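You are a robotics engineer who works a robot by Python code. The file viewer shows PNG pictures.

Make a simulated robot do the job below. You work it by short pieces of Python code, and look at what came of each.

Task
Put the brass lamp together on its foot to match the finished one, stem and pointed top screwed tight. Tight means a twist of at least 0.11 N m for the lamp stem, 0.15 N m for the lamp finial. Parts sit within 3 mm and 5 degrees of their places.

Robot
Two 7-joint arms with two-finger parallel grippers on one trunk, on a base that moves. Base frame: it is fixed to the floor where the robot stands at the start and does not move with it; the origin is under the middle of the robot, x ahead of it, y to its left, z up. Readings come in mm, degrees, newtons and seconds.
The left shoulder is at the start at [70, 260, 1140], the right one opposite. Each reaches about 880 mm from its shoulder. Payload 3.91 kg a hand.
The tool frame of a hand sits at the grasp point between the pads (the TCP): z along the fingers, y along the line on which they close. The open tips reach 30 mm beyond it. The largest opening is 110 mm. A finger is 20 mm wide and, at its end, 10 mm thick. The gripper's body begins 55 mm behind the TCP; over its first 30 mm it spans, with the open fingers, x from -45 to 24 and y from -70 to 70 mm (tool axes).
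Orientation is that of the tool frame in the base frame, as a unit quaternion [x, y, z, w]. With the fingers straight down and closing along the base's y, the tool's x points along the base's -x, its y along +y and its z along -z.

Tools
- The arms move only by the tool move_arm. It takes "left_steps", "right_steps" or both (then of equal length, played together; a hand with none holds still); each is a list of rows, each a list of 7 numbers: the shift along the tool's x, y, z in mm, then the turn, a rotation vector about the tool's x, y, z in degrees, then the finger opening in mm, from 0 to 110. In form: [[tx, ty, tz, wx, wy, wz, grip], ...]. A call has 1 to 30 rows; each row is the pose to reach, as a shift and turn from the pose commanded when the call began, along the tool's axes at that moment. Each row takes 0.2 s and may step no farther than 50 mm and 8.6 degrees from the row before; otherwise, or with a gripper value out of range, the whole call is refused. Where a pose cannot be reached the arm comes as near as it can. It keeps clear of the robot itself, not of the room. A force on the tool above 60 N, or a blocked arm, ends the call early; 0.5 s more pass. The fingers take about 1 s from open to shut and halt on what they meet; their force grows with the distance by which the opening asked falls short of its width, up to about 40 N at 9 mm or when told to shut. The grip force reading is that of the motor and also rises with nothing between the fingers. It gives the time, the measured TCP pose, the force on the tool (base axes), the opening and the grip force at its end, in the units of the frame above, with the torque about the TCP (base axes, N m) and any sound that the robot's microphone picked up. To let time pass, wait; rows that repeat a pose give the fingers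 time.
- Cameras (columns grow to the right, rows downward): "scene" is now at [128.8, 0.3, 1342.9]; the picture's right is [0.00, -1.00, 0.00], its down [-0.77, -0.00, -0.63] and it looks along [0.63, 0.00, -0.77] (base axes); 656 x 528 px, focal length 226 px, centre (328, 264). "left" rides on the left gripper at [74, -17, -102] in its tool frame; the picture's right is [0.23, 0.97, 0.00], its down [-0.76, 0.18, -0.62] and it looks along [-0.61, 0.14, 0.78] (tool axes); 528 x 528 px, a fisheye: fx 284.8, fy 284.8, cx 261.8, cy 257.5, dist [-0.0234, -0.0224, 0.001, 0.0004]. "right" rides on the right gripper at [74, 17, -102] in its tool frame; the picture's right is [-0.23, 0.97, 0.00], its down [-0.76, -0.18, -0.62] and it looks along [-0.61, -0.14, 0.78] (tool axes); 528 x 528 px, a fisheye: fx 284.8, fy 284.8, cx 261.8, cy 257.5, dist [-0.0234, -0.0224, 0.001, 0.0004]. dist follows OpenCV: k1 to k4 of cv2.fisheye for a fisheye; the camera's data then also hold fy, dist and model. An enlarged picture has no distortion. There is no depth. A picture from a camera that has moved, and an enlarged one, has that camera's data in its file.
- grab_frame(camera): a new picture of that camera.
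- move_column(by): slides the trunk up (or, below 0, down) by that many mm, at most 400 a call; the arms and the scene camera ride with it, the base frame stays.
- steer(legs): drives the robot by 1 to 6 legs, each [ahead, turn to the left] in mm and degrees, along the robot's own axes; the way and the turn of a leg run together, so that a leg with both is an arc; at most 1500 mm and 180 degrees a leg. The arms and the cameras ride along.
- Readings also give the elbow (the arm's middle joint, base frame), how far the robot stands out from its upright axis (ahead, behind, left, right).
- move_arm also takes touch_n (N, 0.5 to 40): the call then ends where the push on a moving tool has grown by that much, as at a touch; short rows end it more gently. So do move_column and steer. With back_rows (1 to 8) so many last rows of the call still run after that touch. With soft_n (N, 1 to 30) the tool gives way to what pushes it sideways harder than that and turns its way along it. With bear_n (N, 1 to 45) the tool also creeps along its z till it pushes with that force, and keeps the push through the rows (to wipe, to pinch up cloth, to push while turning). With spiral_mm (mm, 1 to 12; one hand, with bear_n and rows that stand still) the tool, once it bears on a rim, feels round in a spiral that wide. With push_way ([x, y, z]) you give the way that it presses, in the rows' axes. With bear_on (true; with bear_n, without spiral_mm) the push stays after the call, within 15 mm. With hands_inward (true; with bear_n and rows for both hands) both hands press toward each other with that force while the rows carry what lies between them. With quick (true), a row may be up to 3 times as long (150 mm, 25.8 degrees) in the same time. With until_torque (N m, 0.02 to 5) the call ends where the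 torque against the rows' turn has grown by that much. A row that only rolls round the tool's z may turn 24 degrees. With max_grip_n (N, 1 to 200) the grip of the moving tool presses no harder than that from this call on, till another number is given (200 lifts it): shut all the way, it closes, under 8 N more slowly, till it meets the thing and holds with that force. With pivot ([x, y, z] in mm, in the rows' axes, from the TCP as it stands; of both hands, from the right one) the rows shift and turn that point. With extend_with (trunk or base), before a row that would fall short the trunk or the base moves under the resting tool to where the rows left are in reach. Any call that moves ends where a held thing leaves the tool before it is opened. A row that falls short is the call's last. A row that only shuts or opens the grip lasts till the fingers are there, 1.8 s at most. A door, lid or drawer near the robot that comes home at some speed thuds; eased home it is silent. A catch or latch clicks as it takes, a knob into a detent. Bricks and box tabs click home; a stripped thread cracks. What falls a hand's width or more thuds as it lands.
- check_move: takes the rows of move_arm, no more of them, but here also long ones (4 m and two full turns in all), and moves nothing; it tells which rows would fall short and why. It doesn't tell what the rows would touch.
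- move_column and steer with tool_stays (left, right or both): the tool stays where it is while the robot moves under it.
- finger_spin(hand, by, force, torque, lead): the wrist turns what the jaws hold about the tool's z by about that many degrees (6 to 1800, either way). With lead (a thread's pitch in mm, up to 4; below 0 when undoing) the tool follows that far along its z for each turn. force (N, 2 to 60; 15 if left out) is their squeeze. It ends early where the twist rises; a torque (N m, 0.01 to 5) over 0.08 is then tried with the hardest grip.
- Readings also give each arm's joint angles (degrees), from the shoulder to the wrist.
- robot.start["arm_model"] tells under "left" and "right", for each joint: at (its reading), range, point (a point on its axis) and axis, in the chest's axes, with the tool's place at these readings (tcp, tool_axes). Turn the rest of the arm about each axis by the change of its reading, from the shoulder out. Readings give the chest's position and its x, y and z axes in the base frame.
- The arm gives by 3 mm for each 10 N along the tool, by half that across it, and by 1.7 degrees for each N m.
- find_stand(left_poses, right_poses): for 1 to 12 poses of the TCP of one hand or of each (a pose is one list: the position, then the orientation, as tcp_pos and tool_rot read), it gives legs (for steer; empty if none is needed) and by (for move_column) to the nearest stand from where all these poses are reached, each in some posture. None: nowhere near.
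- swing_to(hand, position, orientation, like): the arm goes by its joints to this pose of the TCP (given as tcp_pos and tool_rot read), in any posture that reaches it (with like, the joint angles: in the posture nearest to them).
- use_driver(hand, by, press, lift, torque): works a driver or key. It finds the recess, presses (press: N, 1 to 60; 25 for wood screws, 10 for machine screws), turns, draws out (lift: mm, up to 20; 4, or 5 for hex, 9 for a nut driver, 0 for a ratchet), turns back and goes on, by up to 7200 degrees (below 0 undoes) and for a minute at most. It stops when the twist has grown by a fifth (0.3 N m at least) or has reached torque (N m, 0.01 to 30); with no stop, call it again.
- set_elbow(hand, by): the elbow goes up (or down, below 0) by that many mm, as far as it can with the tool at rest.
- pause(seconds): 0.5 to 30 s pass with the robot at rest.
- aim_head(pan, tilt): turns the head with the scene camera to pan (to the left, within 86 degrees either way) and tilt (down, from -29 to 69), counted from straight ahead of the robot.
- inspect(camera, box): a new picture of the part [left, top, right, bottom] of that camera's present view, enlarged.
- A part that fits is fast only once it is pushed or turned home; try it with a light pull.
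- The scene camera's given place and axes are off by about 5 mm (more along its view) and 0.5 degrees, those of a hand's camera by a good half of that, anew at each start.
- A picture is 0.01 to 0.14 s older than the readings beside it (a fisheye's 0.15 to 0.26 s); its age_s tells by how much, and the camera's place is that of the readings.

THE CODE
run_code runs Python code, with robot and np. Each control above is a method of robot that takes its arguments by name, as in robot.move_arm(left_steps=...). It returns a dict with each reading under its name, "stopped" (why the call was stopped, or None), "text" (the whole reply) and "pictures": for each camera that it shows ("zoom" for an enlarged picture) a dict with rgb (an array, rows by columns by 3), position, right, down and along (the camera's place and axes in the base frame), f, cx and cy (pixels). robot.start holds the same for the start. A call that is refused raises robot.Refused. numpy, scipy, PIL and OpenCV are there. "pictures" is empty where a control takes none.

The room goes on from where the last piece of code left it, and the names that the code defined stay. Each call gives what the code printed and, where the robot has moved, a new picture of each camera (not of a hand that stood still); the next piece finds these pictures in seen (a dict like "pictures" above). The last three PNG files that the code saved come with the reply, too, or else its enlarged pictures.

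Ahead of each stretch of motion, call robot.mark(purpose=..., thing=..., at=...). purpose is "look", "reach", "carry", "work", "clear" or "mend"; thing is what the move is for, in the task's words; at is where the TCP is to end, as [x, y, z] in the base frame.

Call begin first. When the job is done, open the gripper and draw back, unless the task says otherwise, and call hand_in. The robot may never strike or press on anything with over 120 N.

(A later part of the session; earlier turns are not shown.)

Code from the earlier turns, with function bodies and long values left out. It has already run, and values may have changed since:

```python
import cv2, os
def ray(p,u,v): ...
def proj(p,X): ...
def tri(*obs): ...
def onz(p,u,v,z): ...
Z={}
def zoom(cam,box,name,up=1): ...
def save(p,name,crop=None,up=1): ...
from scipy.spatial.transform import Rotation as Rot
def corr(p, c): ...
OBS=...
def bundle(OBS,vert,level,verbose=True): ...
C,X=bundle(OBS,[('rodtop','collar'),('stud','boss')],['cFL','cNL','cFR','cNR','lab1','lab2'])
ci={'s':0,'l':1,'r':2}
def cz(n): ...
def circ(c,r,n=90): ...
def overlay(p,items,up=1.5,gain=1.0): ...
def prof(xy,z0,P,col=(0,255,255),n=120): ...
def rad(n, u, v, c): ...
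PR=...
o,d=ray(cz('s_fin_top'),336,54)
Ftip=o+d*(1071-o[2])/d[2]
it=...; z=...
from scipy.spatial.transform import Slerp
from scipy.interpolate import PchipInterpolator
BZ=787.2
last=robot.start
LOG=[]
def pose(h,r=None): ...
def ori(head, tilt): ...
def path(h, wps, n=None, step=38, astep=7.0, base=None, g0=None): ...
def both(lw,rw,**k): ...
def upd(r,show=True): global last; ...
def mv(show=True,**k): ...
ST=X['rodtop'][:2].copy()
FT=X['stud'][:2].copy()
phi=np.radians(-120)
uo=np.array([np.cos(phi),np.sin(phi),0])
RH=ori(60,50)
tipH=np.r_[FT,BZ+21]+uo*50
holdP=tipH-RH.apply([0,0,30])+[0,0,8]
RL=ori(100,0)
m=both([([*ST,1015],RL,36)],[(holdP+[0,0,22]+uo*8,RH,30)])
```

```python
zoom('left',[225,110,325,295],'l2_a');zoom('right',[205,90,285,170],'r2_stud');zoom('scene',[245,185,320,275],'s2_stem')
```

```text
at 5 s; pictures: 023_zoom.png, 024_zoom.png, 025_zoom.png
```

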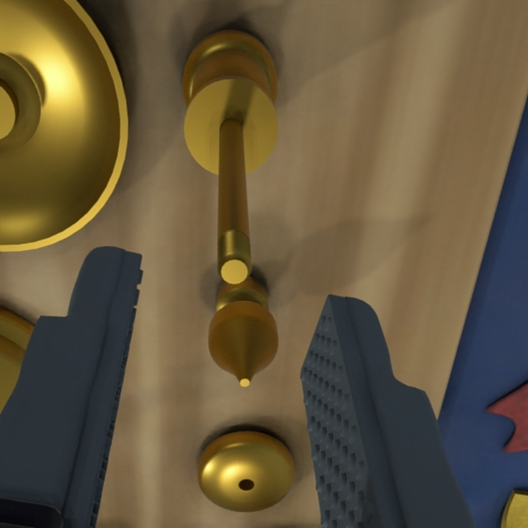

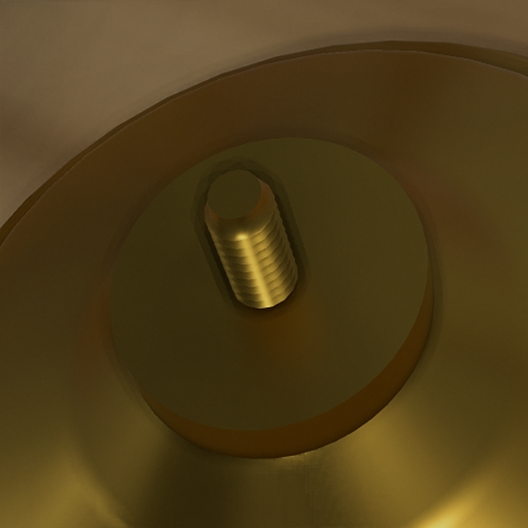

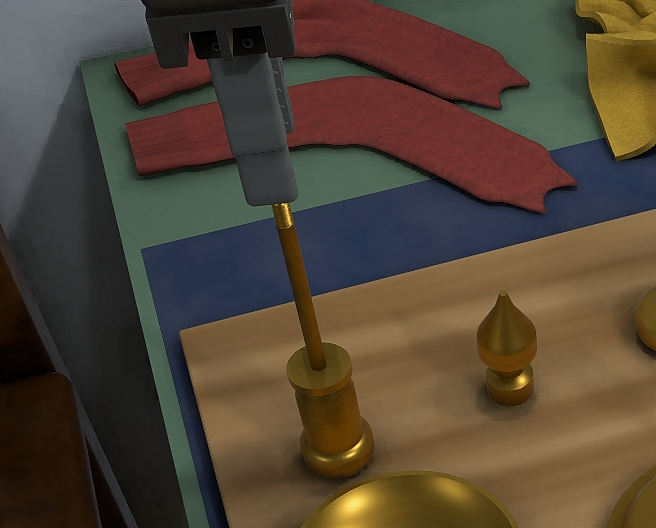

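```python
zoom('left',[75,80,225,290],'l2_b');zoom('right',[335,30,495,190],'r2_b');zoom('right',[95,0,295,140],'r2_c')
Z['l2_raw']=seen['left'];Z['r2_raw']=seen['right']
for n in ['l2_a','l2_b','r2_stud','r2_b','r2_c','s2_stem']:
    print(n,{k:proj(cz(n),X[k])[0].round(1).tolist() for k in X if (abs(proj(cz(n),X[k])[0]-[280,264])<330).all()})
```

```text
l2_a {'rodtop': [228.7, 274.0], 'collar': [227.2, 132.3], 'dish': [-16.7, 112.5], 'disc': [243.4, 484.0], 'ftip': [241.9, 382.3], 'lab1': [170.7, 531.7], 'lab2': [133.5, 530.1]}
l2_b {'rodtop': [540.8, 356.7], 'collar': [539.9, 262.0], 'stud': [339.7, 490.0], 'boss': [345.6, 477.5], 'dish': [376.7, 248.7], 'disc': [550.7, 497.2], 'ftip': [549.7, 429.1], 'cNL': [121.4, 79.3], 'peg1': [275.6, 222.4], 'lab1': [502.0, 529.1], 'lab2': [477.1, 528.0]}
r2_stud {'stud': [277.0, 229.6], 'boss': [305.2, 314.0]}
r2_b {'disc': [87.3, 321.0], 'vase': [228.6, 423.5], 'cFR': [462.5, 295.6], 'lab1': [137.1, 423.8], 'lab2': [120.9, 451.5]}
r2_c {'collar': [390.5, 163.9], 'stud': [473.5, 367.3], 'boss': [478.0, 380.8], 'dish': [377.1, 312.5], 'ftip': [492.8, 154.7], 'cFL': [435.3, 167.2], 'cNL': [280.0, 395.2], 'peg1': [344.0, 361.9]}
s2_stem {'rodtop': [279.3, 197.0], 'collar': [319.6, 366.5], 'dish': [406.6, 571.0], 'ftip': [503.0, 293.0], 'cFL': [179.9, 331.0]}
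at 5 s; pictures: 026_zoom.png, 027_zoom.png, 028_zoom.png
```

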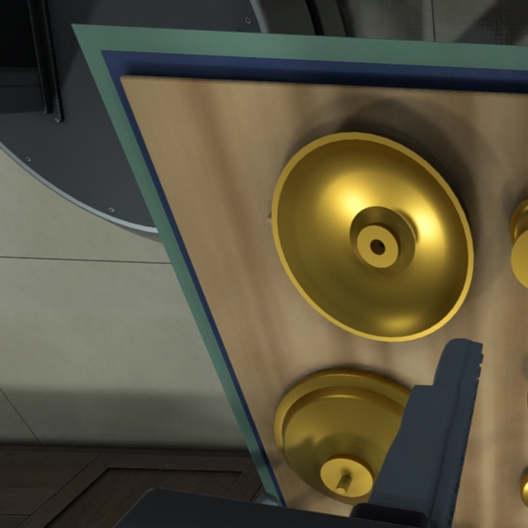

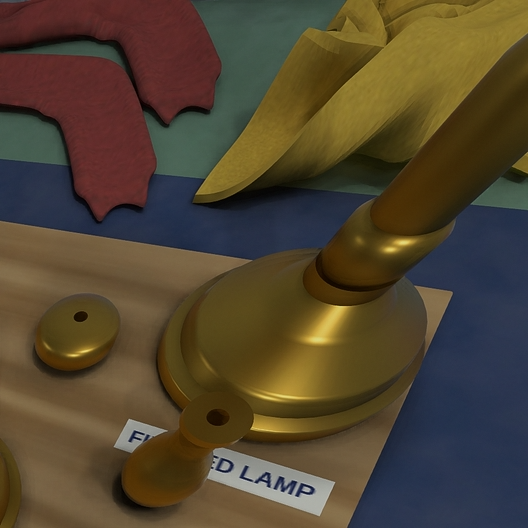

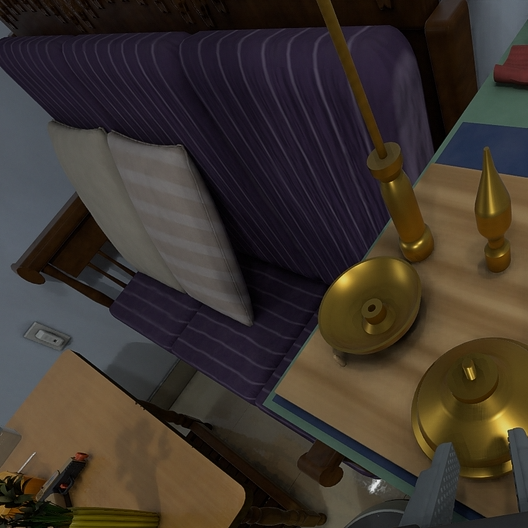

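```python
def add(n,**k):
    for a,(u,v) in k.items(): OBS.setdefault(a,[]).append((n,u,v))
add('l2_a',rodtop=(234,271),collar=(231,128.5),disc=(246.5,484.5),ftip=(245,382.5))
add('l2_b',dish=(377.5,246.5),stud=(341,490.5),boss=(346.5,478),cNL=(121,75.5))
add('r2_stud',stud=(235.5,194),boss=(269,284))
add('r2_b',disc=(81,316.5),vase=(217.5,417.5),cFR=(452.5,290.5),lab1=(129,419),lab2=(114,446))
add('r2_c',collar=(383,154),dish=(371.5,308),ftip=(486.5,148),cFL=(429,162),cNL=(274,391))
VERT=[('rodtop','collar'),('stud','boss')];LEV=['cFL','cNL','cFR','cNR','lab1','lab2']
C,X=bundle(OBS,VERT,LEV)
```

```text
[[-1.65 -1.35  7.56 -0.12 -0.28  0.18]
 [-0.64 -0.26  1.39 -0.03 -0.08  0.16]
 [ 1.1   0.74  0.57 -0.11  0.16  0.06]]
rodtop [588.3 143.2 964.3] [('s_stem', [-0.1, -0.5]), ('l_stem', [-0.3, -0.1]), ('r_dish', [0.0, -0.7]), ('l2_a', [-0.1, -0.2])]
collar [588.2 143.2 858.4] [('s_stem', [-0.1, -1.0]), ('l_stem', [0.5, 1.0]), ('r_dish', [0.5, -0.1]), ('l2_a', [-0.3, 0.7]), ('r2_c', [-0.2, 1.4])]
stud [518.8 -65.3 850.3] [('s_foot', [-0.5, -0.0]), ('r_stud', [0.5, 0.6]), ('l_all', [-0.3, -0.5]), ('l2_b', [-0.2, -0.1]), ('r2_stud', [0.3, 0.2])]
boss [518.8 -65.4 835.9] [('s_foot', [-0.6, 0.2]), ('r_stud', [-1.3, 0.3]), ('l_all', [0.1, 0.6]), ('l2_b', [0.4, -0.4]), ('r2_stud', [-0.5, -0.1])]
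dish [500.7  97.6 806.4] [('s_dish', [-0.5, -0.5]), ('r_dish', [-0.6, 0.0]), ('l_all', [0.3, -0.5]), ('l2_b', [0.1, 0.0]), ('r2_c', [-0.2, -0.0])]
disc [679.5 -44.2 810.3] [('s_fd', [1.5, 0.7]), ('l_vase', [0.2, 0.4]), ('l2_a', [-0.4, -0.3]), ('r2_b', [-0.1, -0.5])]
ftip [633.6  53.6 864.1] [('s_fd', [1.5, -0.4]), ('l_stem', [-0.0, 0.0]), ('l2_a', [0.1, -0.5]), ('r2_c', [-0.2, -0.1])]
vase [ 632.3 -161.3  845.9] [('s_fin_bot', [-0.5, 1.8]), ('l_vase', [0.1, -0.2]), ('r2_b', [0.6, -0.3])]
cFL [679.8 248.1 790.3] [('s_stem', [0.2, 1.1]), ('l_all', [2.2, 0.6]), ('r2_c', [1.2, 0.3])]
cNL [356.9 123.4 790.1] [('r_dish', [0.5, 2.1]), ('l_all', [0.4, -0.8]), ('s_raw', [-0.4, 0.2]), ('l2_b', [-0.1, 0.3]), ('r2_c', [0.0, 0.1])]
cFR [ 847.2 -187.8  790.2] [('s_fin_bot', [-1.2, -0.1]), ('l_vase', [-0.8, 0.4]), ('r2_b', [-0.0, 0.0])]
cNR [ 522.2 -311.2  790.3] [('s_all', [0.0, -0.2]), ('r_raw', [-0.0, -0.3])]
peg1 [440.5  85.9 798.9] [('s_dish', [0.2, 0.5]), ('r_dish', [0.2, 0.4])]
lab1 [ 661.2 -117.7  790.2] [('s_left', [-0.1, 0.1]), ('r_foot', [0.1, -0.7]), ('l_vase', [-0.0, -0.2]), ('r2_b', [0.8, -0.6])]
lab2 [ 638.9 -125.7  790.4] [('s_left', [0.5, -1.1]), ('r_foot', [-0.2, -1.1]), ('l_vase', [0.4, -0.1]), ('r2_b', [-0.1, -0.0])]
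at 5 s; pictures: none, as the robot has not moved
```

```python
BZ=790.2
ST=X['rodtop'][:2].copy(); FT=X['stud'][:2].copy()
holdP=np.r_[FT,844]+uo*63
m=both([([*ST,975],RL,28),([*ST,928],RL,18)],[(holdP,RH,30)],step=28)
robot.mark(purpose="reach",thing="lamp stem",at=[float(ST[0]),float(ST[1]),928.])
r=mv(**m)
zoom('left',[205,130,325,310],'l3_a');zoom('scene',[250,195,320,275],'s3_stem')
```

```text
t: 6.9
left_tcp_pos: [588.8, 142.4, 926.8]
left_tool_rot: [0.644, 0.765, -0.002, 0.0]
left_wrist_force: [0.3, 0.6, 0.5]
left_moment: [0.02, -0.02, 0.04]
left_finger_gap: 17.7
left_gripper_force: 0.0
left_joint angles: [114.3, 10.2, -127.3, 84.5, -59.3, 27.0, 83.5]
left_elbow: [423.5, 303.9, 1277.2]
right_tcp_pos: [487.2, -120.7, 843.8]
right_tool_rot: [0.785, 0.454, 0.365, -0.21]
right_wrist_force: [0.1, -0.7, -0.6]
right_moment: [0.01, -0.03, 0.02]
right_finger_gap: 30.0
right_gripper_force: 0.1
right_joint angles: [76.4, 48.4, -100.7, 123.4, -23.8, -22.5, -96.5]
right_elbow: [335.6, -524.7, 1070.3]
left joints allow a turn about the tool's z of: [260.0, -90.0]
right joints allow a turn about the tool's z of: [270.0, -70.0]
trunk travel left (down, up): [-650.0, 290.0]
robot x, y, heading: [3.1, -3.4, 0.1]
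stands out: [648.0, 284.0, 380.0, 594.0]
chest position: [0.1, 0.6, 1139.3]
chest axes: [[1.0, 0.0, -0.0002], [0.0, 1.0, 0.0002], [0.0002, -0.0002, 1.0]]
head pan, tilt: [0.2, 50.7]
at 7 s; pictures: scene, right, left, 030_zoom.png, 031_zoom.png
```

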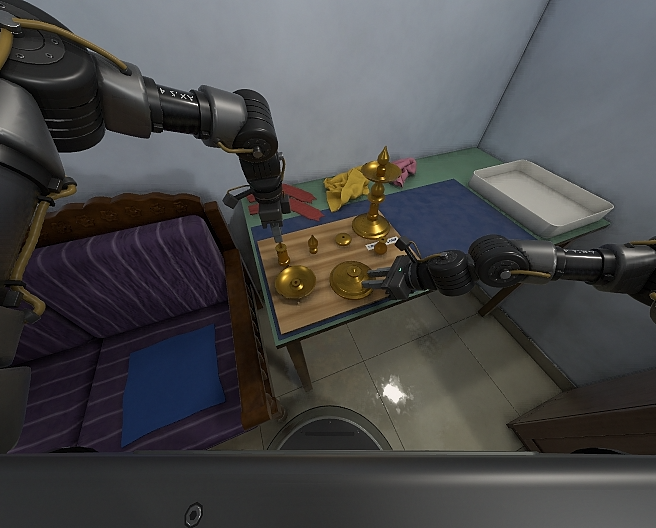

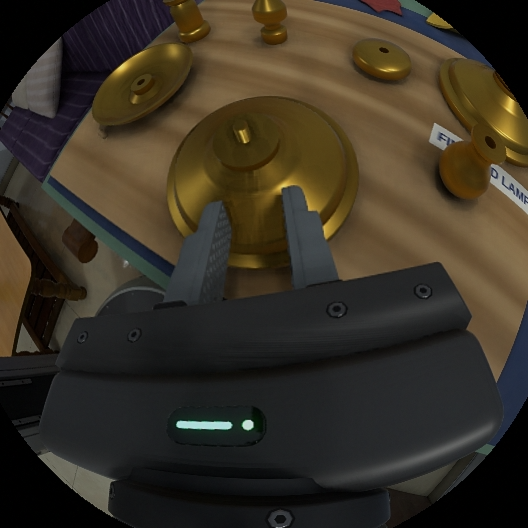

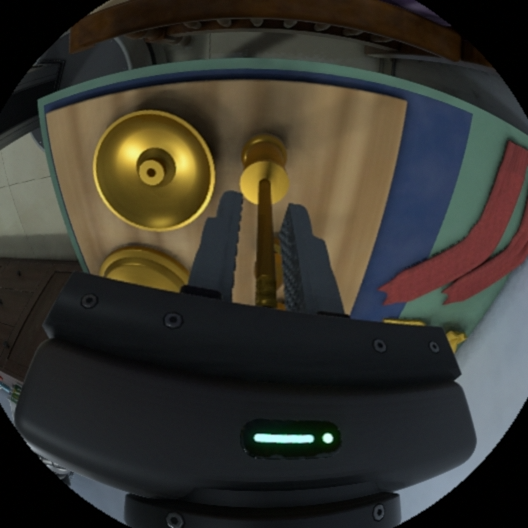

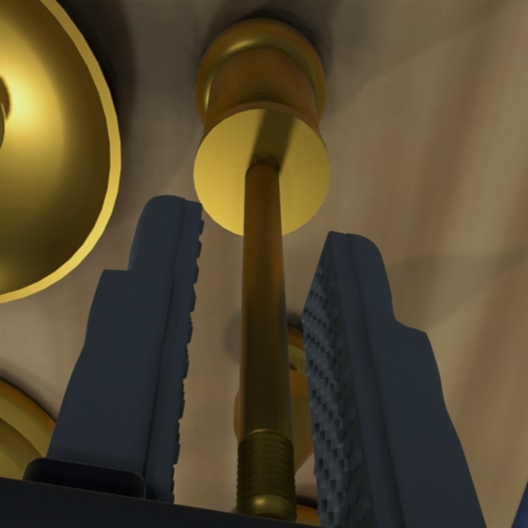

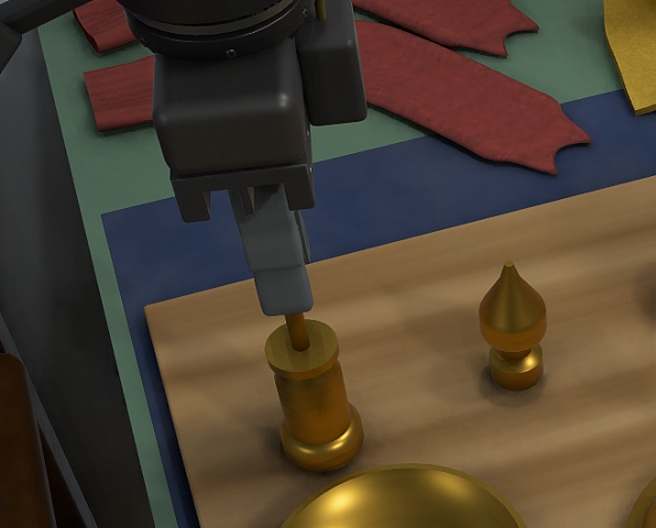

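```python
def tool(h,Xw,r=None):
    p,R=pose(h,r); return R.inv().apply(np.array(Xw)-p)
def world(h,Xt,r=None):
    p,R=pose(h,r); return R.apply(np.array(Xt,float))+p
print('pred collar',proj(cz('l3_a'),X['collar']),'seen (262.5,169)')
print('collar in tool',tool('left',onz(cz('l3_a'),262.5,169,X['collar'][2])).round(1),tool('left',X['collar']).round(1),tool('left',X['rodtop']).round(1))
def seg(a,b,n=40): return np.linspace(a,b,n)
def fingers(h,r=None,w=10):
    g=(r or last)[h+'_finger_gap']/2;it=[]
    for s in (-1,1):
        for yy in (g,g+10):
            for xx in (-w,w): it.append((world(h,seg([xx,s*yy,-20],[xx,s*yy,30]),r),(0,255,255)))
            it.append((world(h,seg([-w,s*yy,30],[w,s*yy,30],20),r),(0,255,255)))
    it.append((world(h,seg([0,0,-30],[0,0,140],80),r),(255,0,255)))
    return it
it=fingers('left')+prof(ST,BZ,[(16,68)],col=(0,255,0))
save(np.hstack([overlay(cz('l3_a'),it,up=2),overlay(cz('s3_stem'),it,up=2)[:,200:900]]),'o1')
```

```text
pred collar [[253.22253527 178.22220747]] seen (262.5,169)
collar in tool [ 3.7  1.3 68.4] [ 1.  -0.3 68.4] [  0.8  -0.5 -37.5]
at 7 s; pictures: o1.png
```

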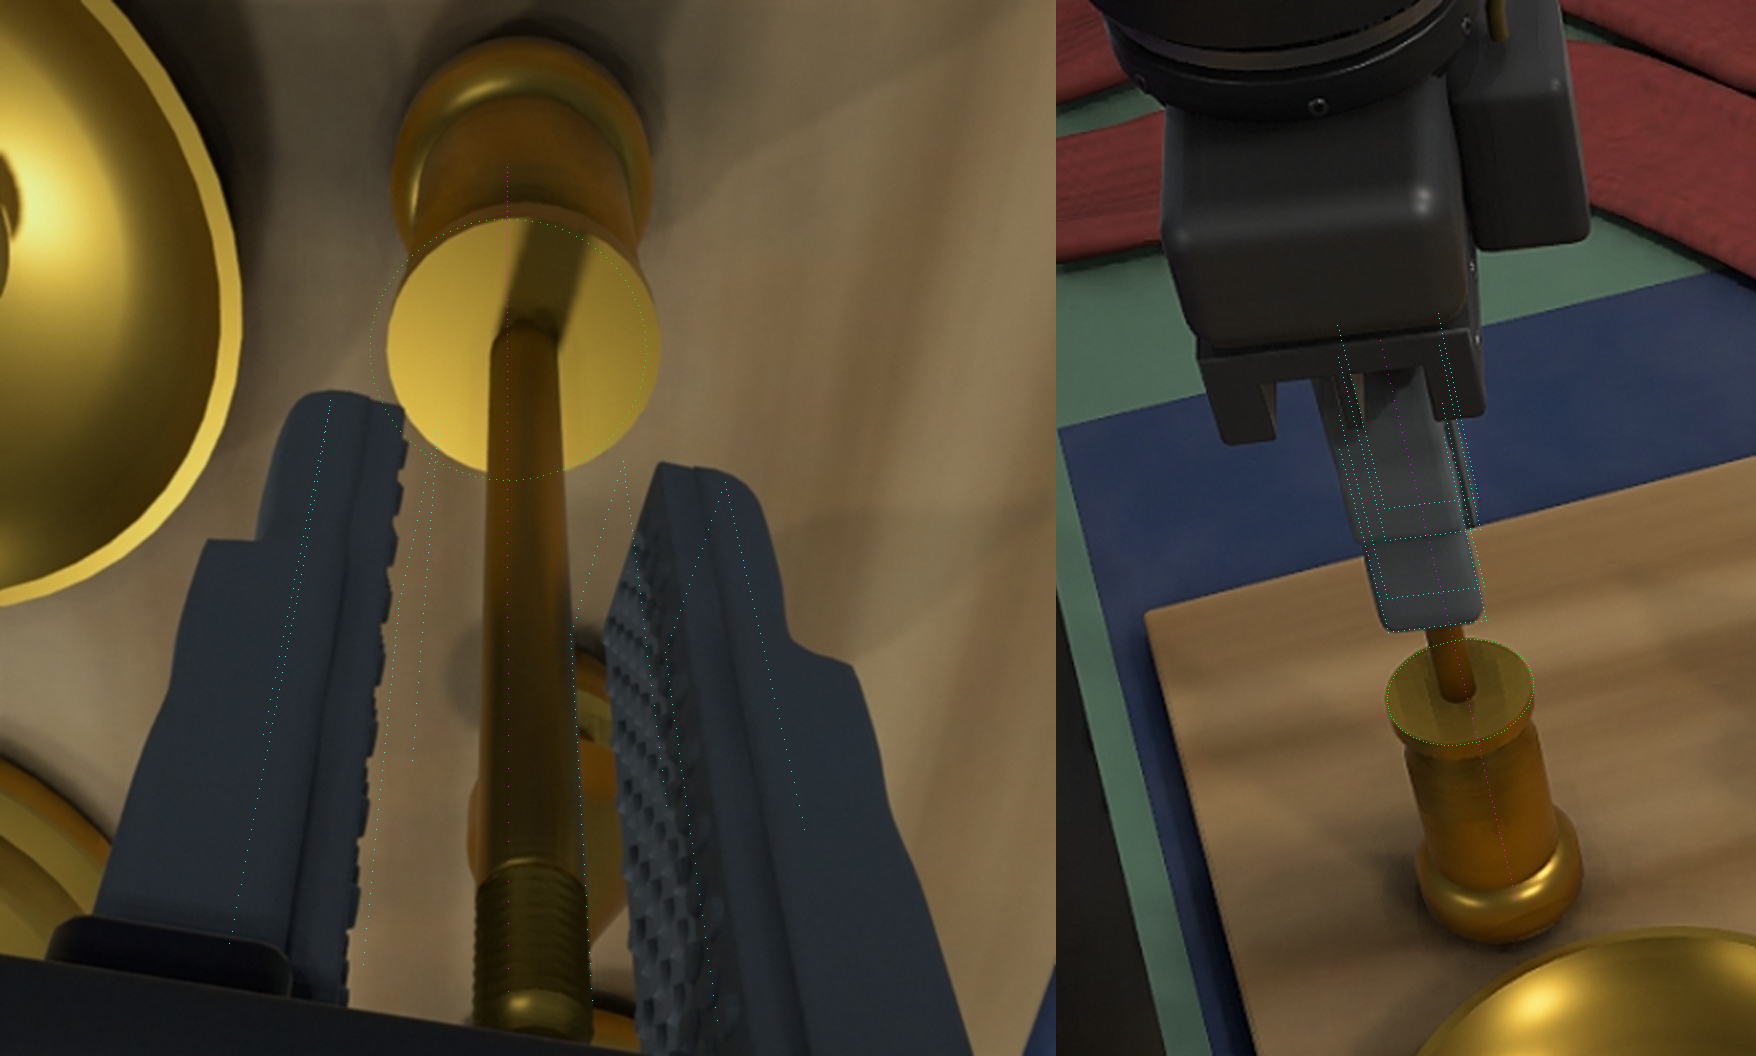

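```python
p,R=pose('right');pw=R.inv().apply([0,0,-1])
robot.mark(purpose="work",thing="lamp foot (hold it down)",at=[float(p[0]),float(p[1]),838.])
r=mv(right_steps=[[0,0,0,0,0,0,30]]*5,bear_n=14,bear_on=True,push_way=[float(a) for a in pw])
p,R=pose('left')
robot.mark(purpose="reach",thing="lamp stem",at=[float(a) for a in world('left',[1,1.2,0])])
r=mv(left_steps=[[1,1.2,0,0,0,0,14],[1,1.2,0,0,0,0,0]])
zoom('left',[205,130,325,310],'l4_a');zoom('scene',[250,195,320,275],'s4_stem');zoom('right',[205,90,285,170],'r4_stud')
```

```text
t: 8.1
left_tcp_pos: [587.2, 142.2, 927.1]
left_tool_rot: [0.644, 0.765, -0.002, 0.001]
left_wrist_force: [-0.6, -0.5, 0.3]
left_mean force: [-0.06, 0.24, 0.13]
left_moment: [0.01, -0.02, 0.01]
left_finger_gap: 17.7
left_gripper_force: 0.1
left_joint angles: [114.2, 10.2, -127.3, 84.5, -59.3, 27.0, 83.5]
left_elbow: [423.5, 303.9, 1277.2]
right_tcp_pos: [487.9, -120.1, 840.0]
right_tool_rot: [0.783, 0.451, 0.373, -0.21]
right_wrist_force: [0.4, -1.8, 14.1]
right_mean force: [0.59, -1.17, 9.56]
right_still pressing with: 14
right_moment: [0.15, -0.15, -0.01]
right_finger_gap: 30.1
right_gripper_force: 0.5
right_joint angles: [74.9, 48.7, -100.6, 122.8, -21.9, -22.6, -98.7]
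right_elbow: [333.0, -525.1, 1061.5]
right joints allow a turn about the tool's z of: [270.0, -70.0]
trunk travel left (down, up): [-650.0, 290.0]
robot x, y, heading: [3.1, -3.4, 0.1]
stands out: [647.0, 284.0, 381.0, 595.0]
chest position: [-1.3, 0.3, 1139.8]
chest axes: [[1.0, -0.0001, 0.0011], [0.0001, 1.0, 0.0001], [-0.0011, -0.0001, 1.0]]
head pan, tilt: [0.2, 50.7]
t: 9.0
left_tcp_pos: [589.1, 144.0, 927.0]
left_tool_rot: [0.644, 0.765, -0.002, 0.002]
left_wrist_force: [0.7, -0.6, 0.3]
left_moment: [-0.02, -0.06, -0.02]
left_finger_gap: 7.2
left_gripper_force: 40.1
left_joint angles: [114.3, 10.3, -127.4, 84.4, -59.3, 27.0, 83.4]
left_elbow: [423.5, 303.9, 1277.2]
right_tcp_pos: [487.9, -120.1, 840.0]
right_tool_rot: [0.783, 0.451, 0.373, -0.21]
right_wrist_force: [0.1, -1.5, 14.5]
right_still pressing with: 14
right_moment: [0.15, -0.19, -0.01]
right_finger_gap: 30.1
right_gripper_force: 0.4
right_joint angles: [74.9, 48.7, -100.6, 122.8, -21.9, -22.6, -98.7]
right_elbow: [333.0, -525.1, 1061.5]
left joints allow a turn about the tool's z of: [260.0, -90.0]
trunk travel left (down, up): [-650.0, 290.0]
robot x, y, heading: [3.1, -3.4, 0.1]
stands out: [647.0, 284.0, 381.0, 595.0]
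chest position: [-1.1, 0.4, 1139.7]
chest axes: [[1.0, 0.0, 0.0009], [0.0, 1.0, 0.0], [-0.0009, 0.0, 1.0]]
head pan, tilt: [0.2, 50.7]
at 9 s; pictures: scene, right, left, 035_zoom.png, 036_zoom.png, 037_zoom.png
```

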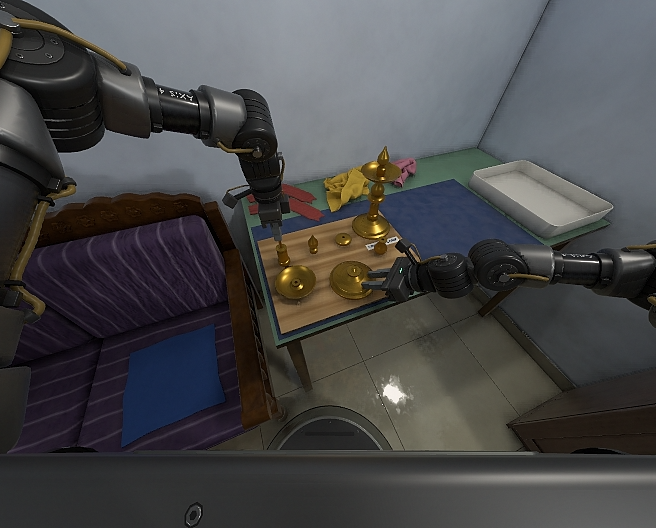

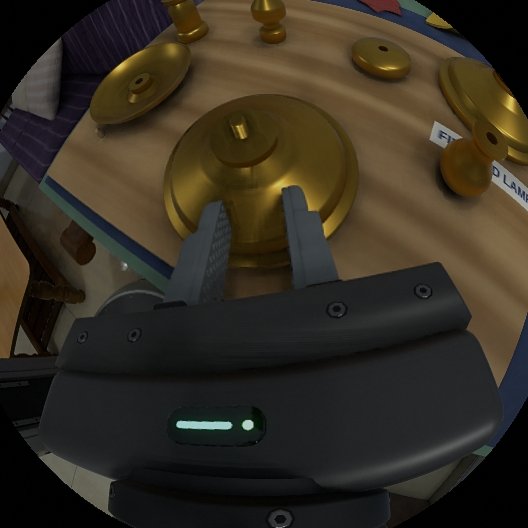

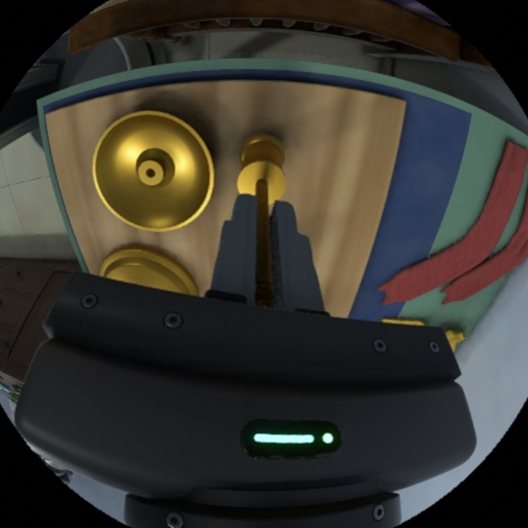

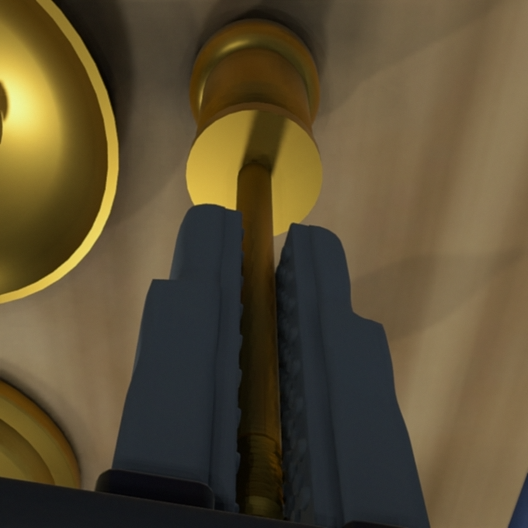

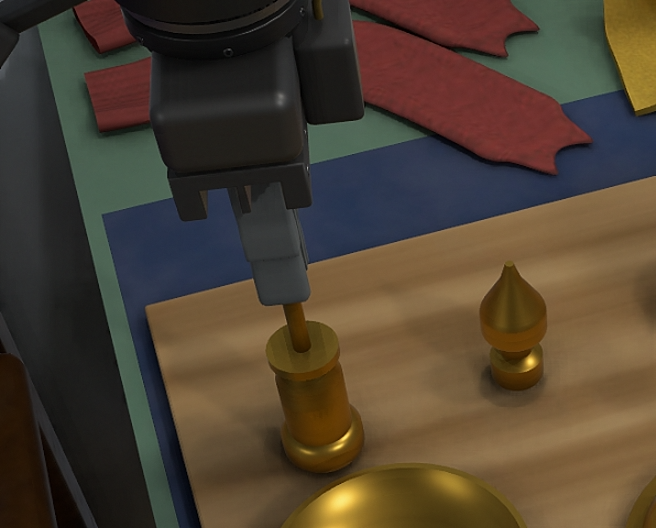

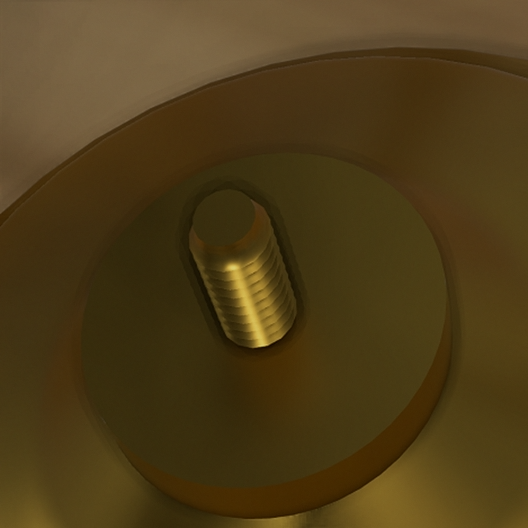

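```python
print('stud now',onz(cz('r4_stud'),224,218,850.3))
p,R=pose('left')
mid=(ST+FT)/2
rows=path('left',[([p[0],p[1],962],RL,0),([*(ST*0.8+FT*0.2),1002],RL,0),([*(ST*0.25+FT*0.75),1010],RL,0),([*FT,997],RL,0)],step=26,g0=0)
print(len(rows),np.round(rows,1)[:4])
robot.mark(purpose="carry",thing="lamp stem",at=[float(FT[0]),float(FT[1]),997.])
r=mv(left_steps=rows)
zoom('left',[205,110,325,230],'l5_a');zoom('scene',[325,215,395,295],'s5');zoom('right',[160,20,300,170],'r5')
```

```text
stud now [518.7 -65.3 850.3]
13 [[ -0.1  -0.  -14.   -0.    0.1  -0.1   0. ]
 [ -0.2  -0.  -35.8  -0.    0.3  -0.2   0. ]
 [-10.   -5.4 -55.4  -0.    0.3  -0.2   0. ]
 [-29.4 -16.1 -70.9  -0.    0.3  -0.2   0. ]]
t: 12.1
left_tcp_pos: [518.8, -67.7, 996.2]
left_tool_rot: [0.645, 0.764, 0.002, 0.0]
left_wrist_force: [0.3, -0.6, -3.6]
left_moment: [0.0, -0.01, 0.03]
left_finger_gap: 7.2
left_gripper_force: 39.7
left_joint angles: [119.2, -13.6, -114.0, 74.2, -67.6, 35.5, 98.5]
left_elbow: [393.0, 145.5, 1306.0]
right_tcp_pos: [487.9, -120.1, 840.0]
right_tool_rot: [0.783, 0.451, 0.373, -0.21]
right_wrist_force: [-0.2, -2.0, 15.2]
right_still pressing with: 14
right_moment: [0.2, -0.15, -0.01]
right_finger_gap: 30.1
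right_gripper_force: 0.4
right_joint angles: [74.8, 48.7, -100.5, 122.8, -21.9, -22.6, -98.7]
right_elbow: [333.0, -525.1, 1061.5]
left joints allow a turn about the tool's z of: [110.0, -80.0]
trunk travel left (down, up): [-650.0, 290.0]
robot x, y, heading: [3.1, -3.4, 0.1]
stands out: [577.0, 284.0, 329.0, 595.0]
chest position: [-1.0, 0.3, 1139.8]
chest axes: [[1.0, 0.0, 0.0008], [0.0, 1.0, 0.0001], [-0.0008, -0.0001, 1.0]]
head pan, tilt: [0.2, 50.7]
at 12 s; pictures: scene, left, 040_zoom.png, 041_zoom.png, 042_zoom.png
```

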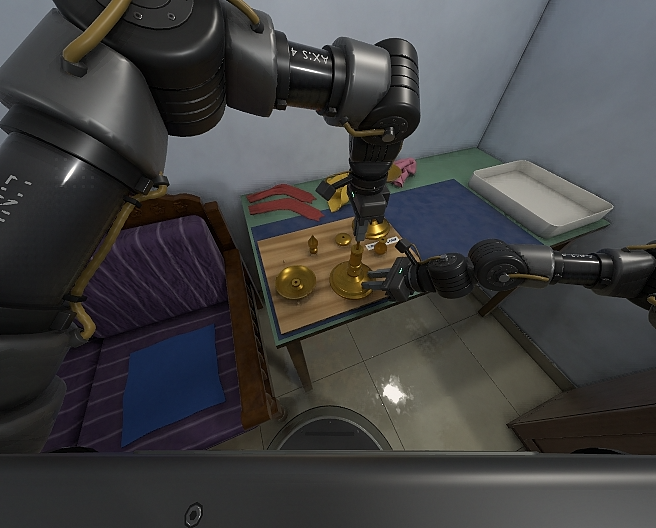

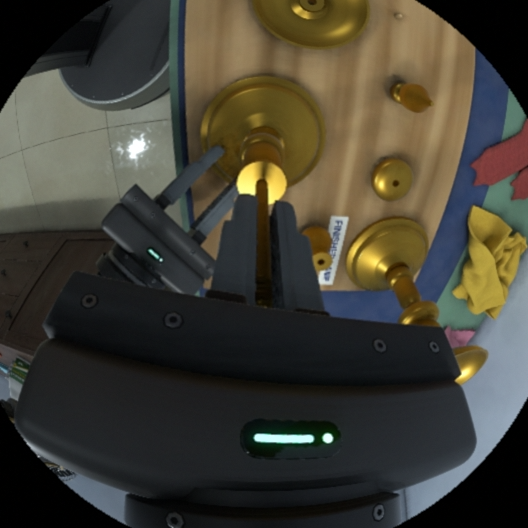

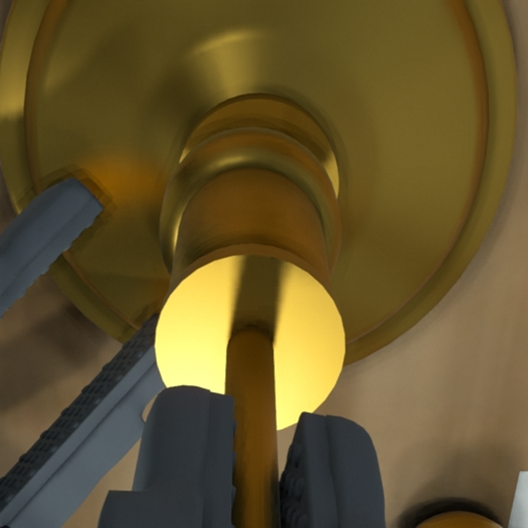

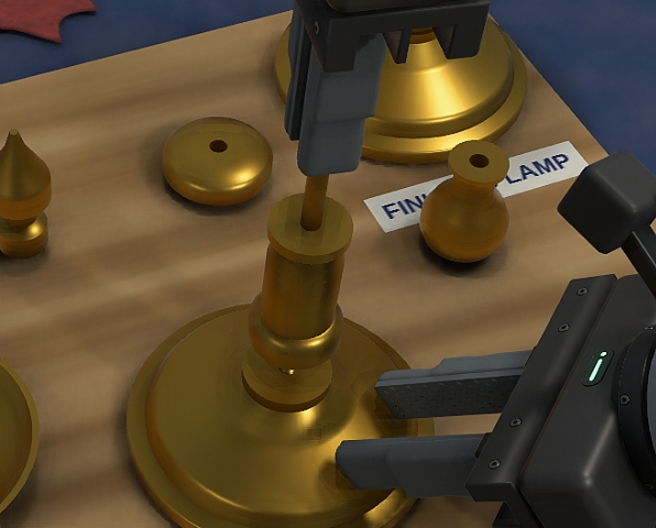

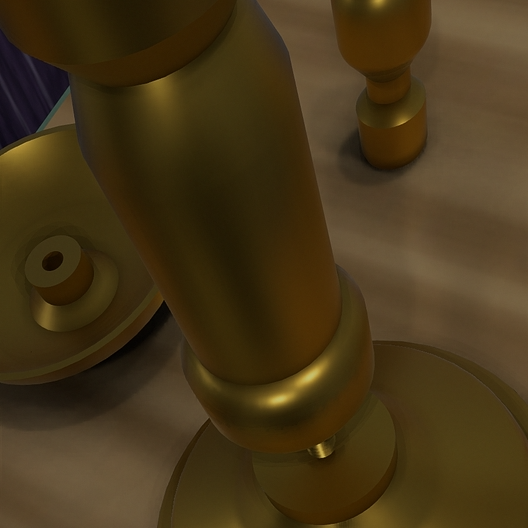

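```python
def sdist(n,u,v,c):
    p=cz(n) if isinstance(n,str) else n
    o,d=ray(p,u,v); nrm=np.array([d[1],-d[0]])/np.hypot(d[0],d[1])
    t=-((o[:2]-c[:2])@d[:2])/(d[:2]@d[:2])
    return round(float((o[:2]-c[:2])@nrm),2),round(float(o[2]+t*d[2]),1),nrm.round(2)
def rect(p,c,z0,z1,w=30,s=10,gain=1.0):
    # resample picture onto the vertical plane through c that faces the camera
    o=np.array(p['position']);d=c[:2]-o[:2];d/=np.linalg.norm(d);nrm=np.array([d[1],-d[0]])
    a=np.arange(-w*s,w*s+1)/s;zz=np.arange(z1*s,z0*s-1,-1)/s
    A,ZZ=np.meshgrid(a,zz);P=np.stack([c[0]+A*nrm[0],c[1]+A*nrm[1],ZZ],-1).reshape(-1,3)
    uv=proj(p,P).reshape(*A.shape,2).astype(np.float32)
    im=cv2.remap(p['rgb'],uv[...,0],uv[...,1],cv2.INTER_CUBIC)
    im=np.clip(255*(im/255.)**0.7*gain,0,255).astype(np.uint8).copy()
    for k in range(-w,w+1,5):
        im[::(4 if k else 2),int((k+w)*s)]=(0,255,255) if k else (255,0,255)
    for z in range(int(np.ceil(z0/10)*10),int(z1),10):
        row=int((z1-z)*s);im[row,::4]=(0,255,255);cv2.putText(im,str(z),(2,row-2),0,0.4,(255,255,255),1)
    cv2.putText(im,'right=%s'%nrm.round(2),(60,14),0,0.5,(255,255,255),1)
    return im
save(np.hstack([rect(cz('r5'),FT,815,935,s=8),rect(cz('s5'),FT,815,935,s=8),rect(cz('l5_a'),FT,815,935,s=8)]),'o1')
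print(world('left',[0,0,136.8]),world('left',[0,0,68.6]))
```

```text
[519.15304109 -67.2818242  859.4010947 ] [518.97703669 -67.49030073 927.60054895]
at 12 s; pictures: o1.png
```

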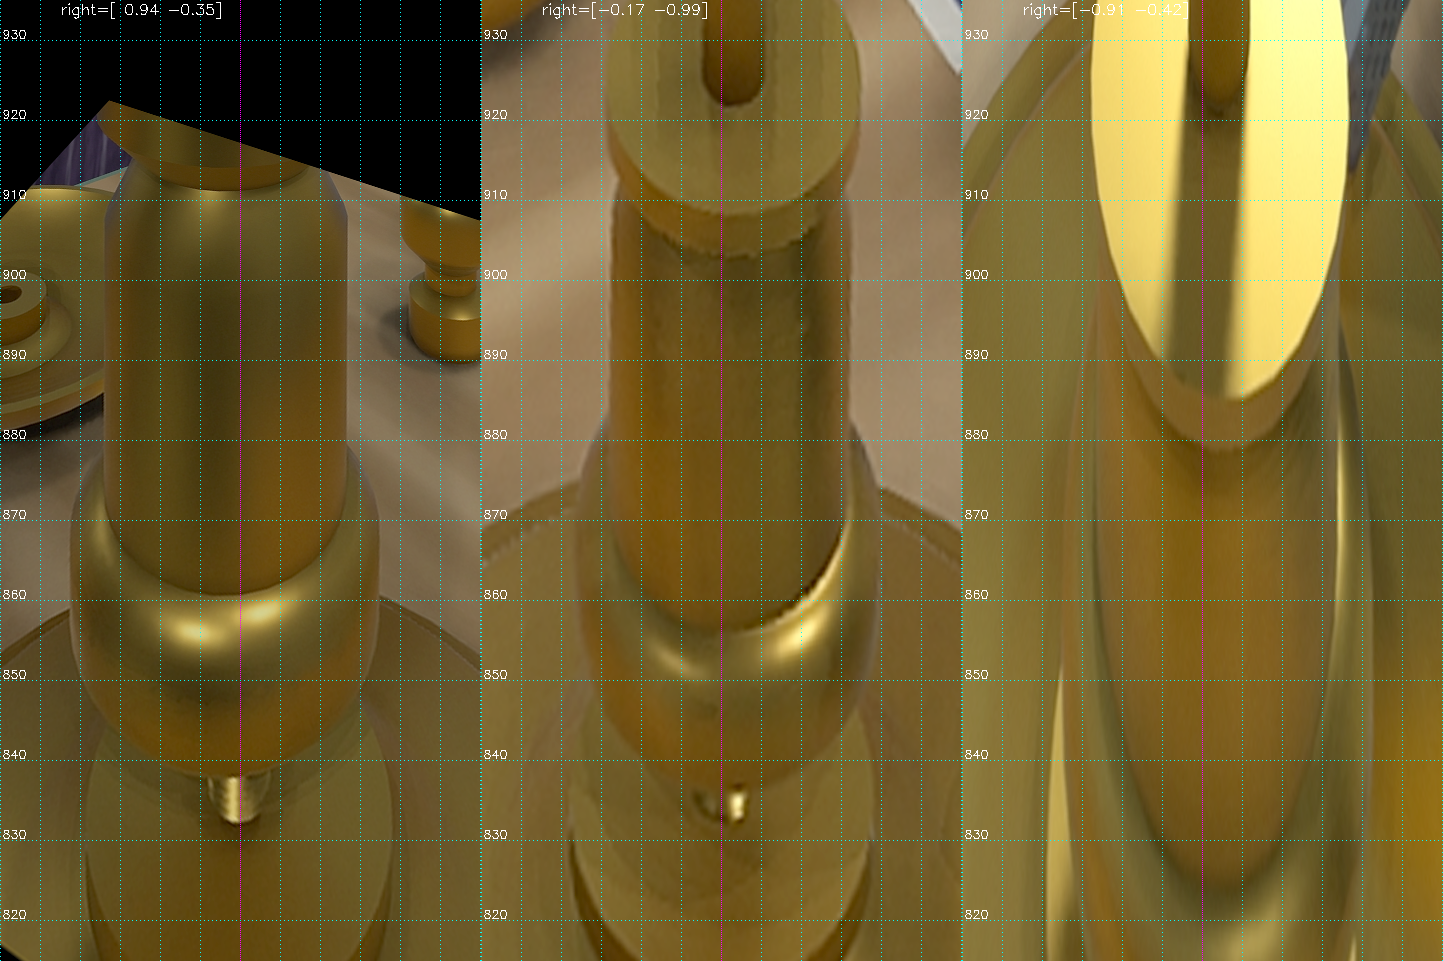

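```python
def rel(h,dw,g,rot=(0,0,0)):
    p,R=pose(h); return [float(a) for a in np.r_[R.inv().apply(dw),rot,g]]
rows=[rel('left',[2.0,0.5,-3],0),rel('left',[2.0,0.5,-6],0)]+[rel('left',[2.0,0.5,-z],0) for z in np.arange(8,25,1.5)]
robot.mark(purpose="carry",thing="lamp stem",at=[float(FT[0]),float(FT[1]),975.])
r=mv(left_steps=rows,touch_n=4)
zoom('left',[205,110,325,230],'l6_a');zoom('scene',[325,215,395,295],'s6');zoom('right',[160,20,300,170],'r6')
save(np.hstack([rect(cz('r6'),FT,805,925,s=8),rect(cz('s6'),FT,805,925,s=8),rect(cz('l6_a'),FT,805,925,s=8)]),'o1')
```

```text
t: 14.9
left_tcp_pos: [520.5, -66.1, 979.2]
left_tool_rot: [0.644, 0.765, 0.0, 0.0]
left_wrist_force: [-2.8, 1.1, -3.2]
left_moment: [-0.11, 0.0, -0.03]
left_finger_gap: 7.2
left_gripper_force: 40.2
left_joint angles: [117.6, -13.4, -115.2, 74.9, -65.7, 34.0, 99.3]
left_elbow: [395.1, 141.7, 1297.5]
right_tcp_pos: [487.9, -120.0, 840.0]
right_tool_rot: [0.783, 0.451, 0.373, -0.21]
right_wrist_force: [0.0, -1.6, 14.1]
right_still pressing with: 14
right_moment: [0.14, -0.21, 0.08]
right_finger_gap: 30.1
right_gripper_force: 0.2
right_joint angles: [74.9, 48.7, -100.5, 122.9, -22.0, -22.7, -98.6]
right_elbow: [333.0, -525.1, 1061.5]
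left joints allow a turn about the tool's z of: [110.0, -80.0]
trunk travel left (down, up): [-649.0, 291.0]
robot x, y, heading: [3.1, -3.4, 0.1]
stands out: [579.0, 284.0, 329.0, 595.0]
chest position: [-1.1, 0.1, 1139.1]
chest axes: [[1.0, 0.0, 0.0009], [0.0, 1.0, -0.0001], [-0.0009, 0.0001, 1.0]]
head pan, tilt: [0.2, 50.7]
stopped in row 12 (left hand): the force on the tool changed by as much as was asked; the commanded pose now lies on the row's line, as far along as the tool got
at 15 s; pictures: scene, left, o1.png
```

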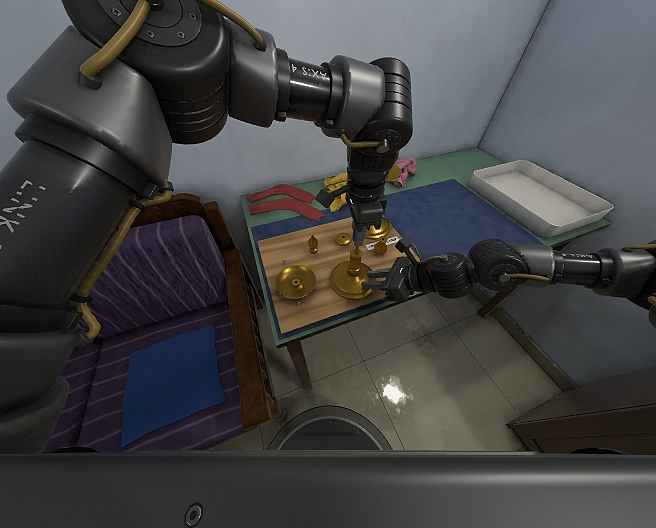

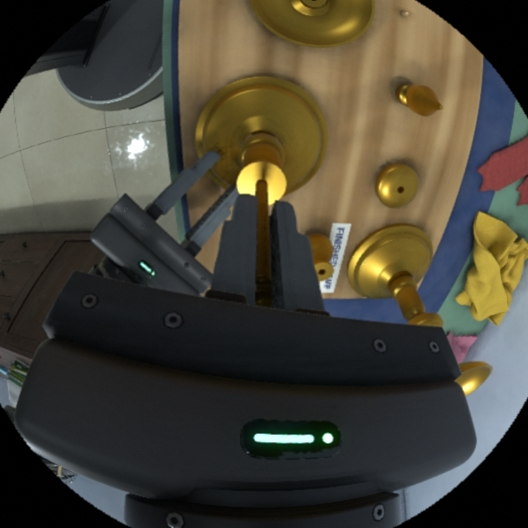

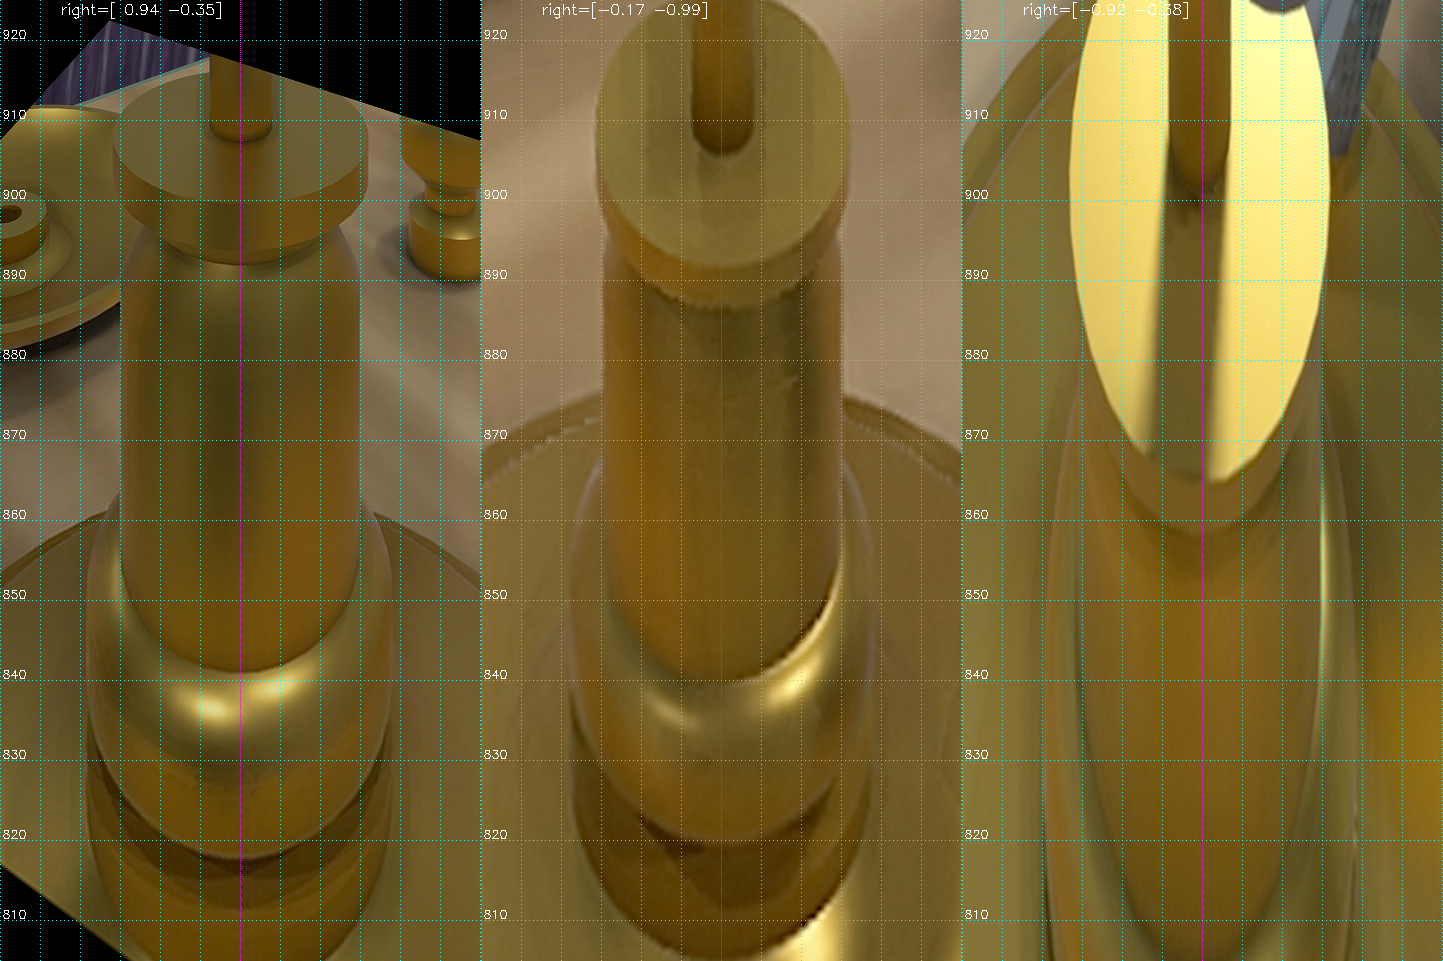

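```python
robot.mark(purpose="work",thing="lamp stem (screw onto the foot)",at=[float(FT[0]),float(FT[1]),975.])
r=upd(robot.finger_spin(hand="left",by=360,force=20,torque=0.18,lead=1.5))
zoom('scene',[325,215,395,295],'s7');zoom('right',[160,20,300,170],'r7')
save(np.hstack([rect(cz('r6'),FT,805,925,s=8),rect(cz('r7'),FT,805,925,s=8),rect(cz('s7'),FT,805,925,s=8)]),'o1')
```

```text
t: 44.1
left_tcp_pos: [517.4, -66.8, 977.5]
left_tool_rot: [0.941, 0.338, 0.0, -0.003]
left_wrist_force: [-0.1, 0.0, -0.5]
left_mean force: [0.14, 0.5, -0.06]
left_moment: [0.03, -0.06, -0.02]
left_finger_gap: 14.7
left_gripper_force: 0.0
left_joint angles: [112.4, -12.9, -106.5, 70.8, -77.2, 27.7, 33.0]
left_elbow: [407.1, 146.8, 1269.8]
right_tcp_pos: [487.9, -119.8, 840.0]
right_tool_rot: [0.783, 0.451, 0.373, -0.21]
right_wrist_force: [-1.2, -1.9, 13.9]
right_mean force: [-0.63, -1.0, 14.05]
right_still pressing with: 14
right_moment: [0.14, -0.14, -0.05]
right_finger_gap: 30.1
right_gripper_force: 1.1
right_joint angles: [75.0, 48.6, -100.5, 122.8, -22.2, -22.6, -98.4]
right_elbow: [332.1, -522.4, 1059.4]
trunk travel left (down, up): [-649.0, 291.0]
robot x, y, heading: [3.1, -3.4, 0.1]
stands out: [588.0, 284.0, 328.0, 595.0]
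chest position: [-1.5, -0.1, 1138.6]
chest axes: [[1.0, -0.0001, 0.0013], [0.0001, 1.0, 0.0001], [-0.0013, -0.0001, 1.0]]
head pan, tilt: [0.2, 50.7]
fingers rolled: 360.0
strokes: 5
at 44 s; pictures: scene, left, o1.png
```

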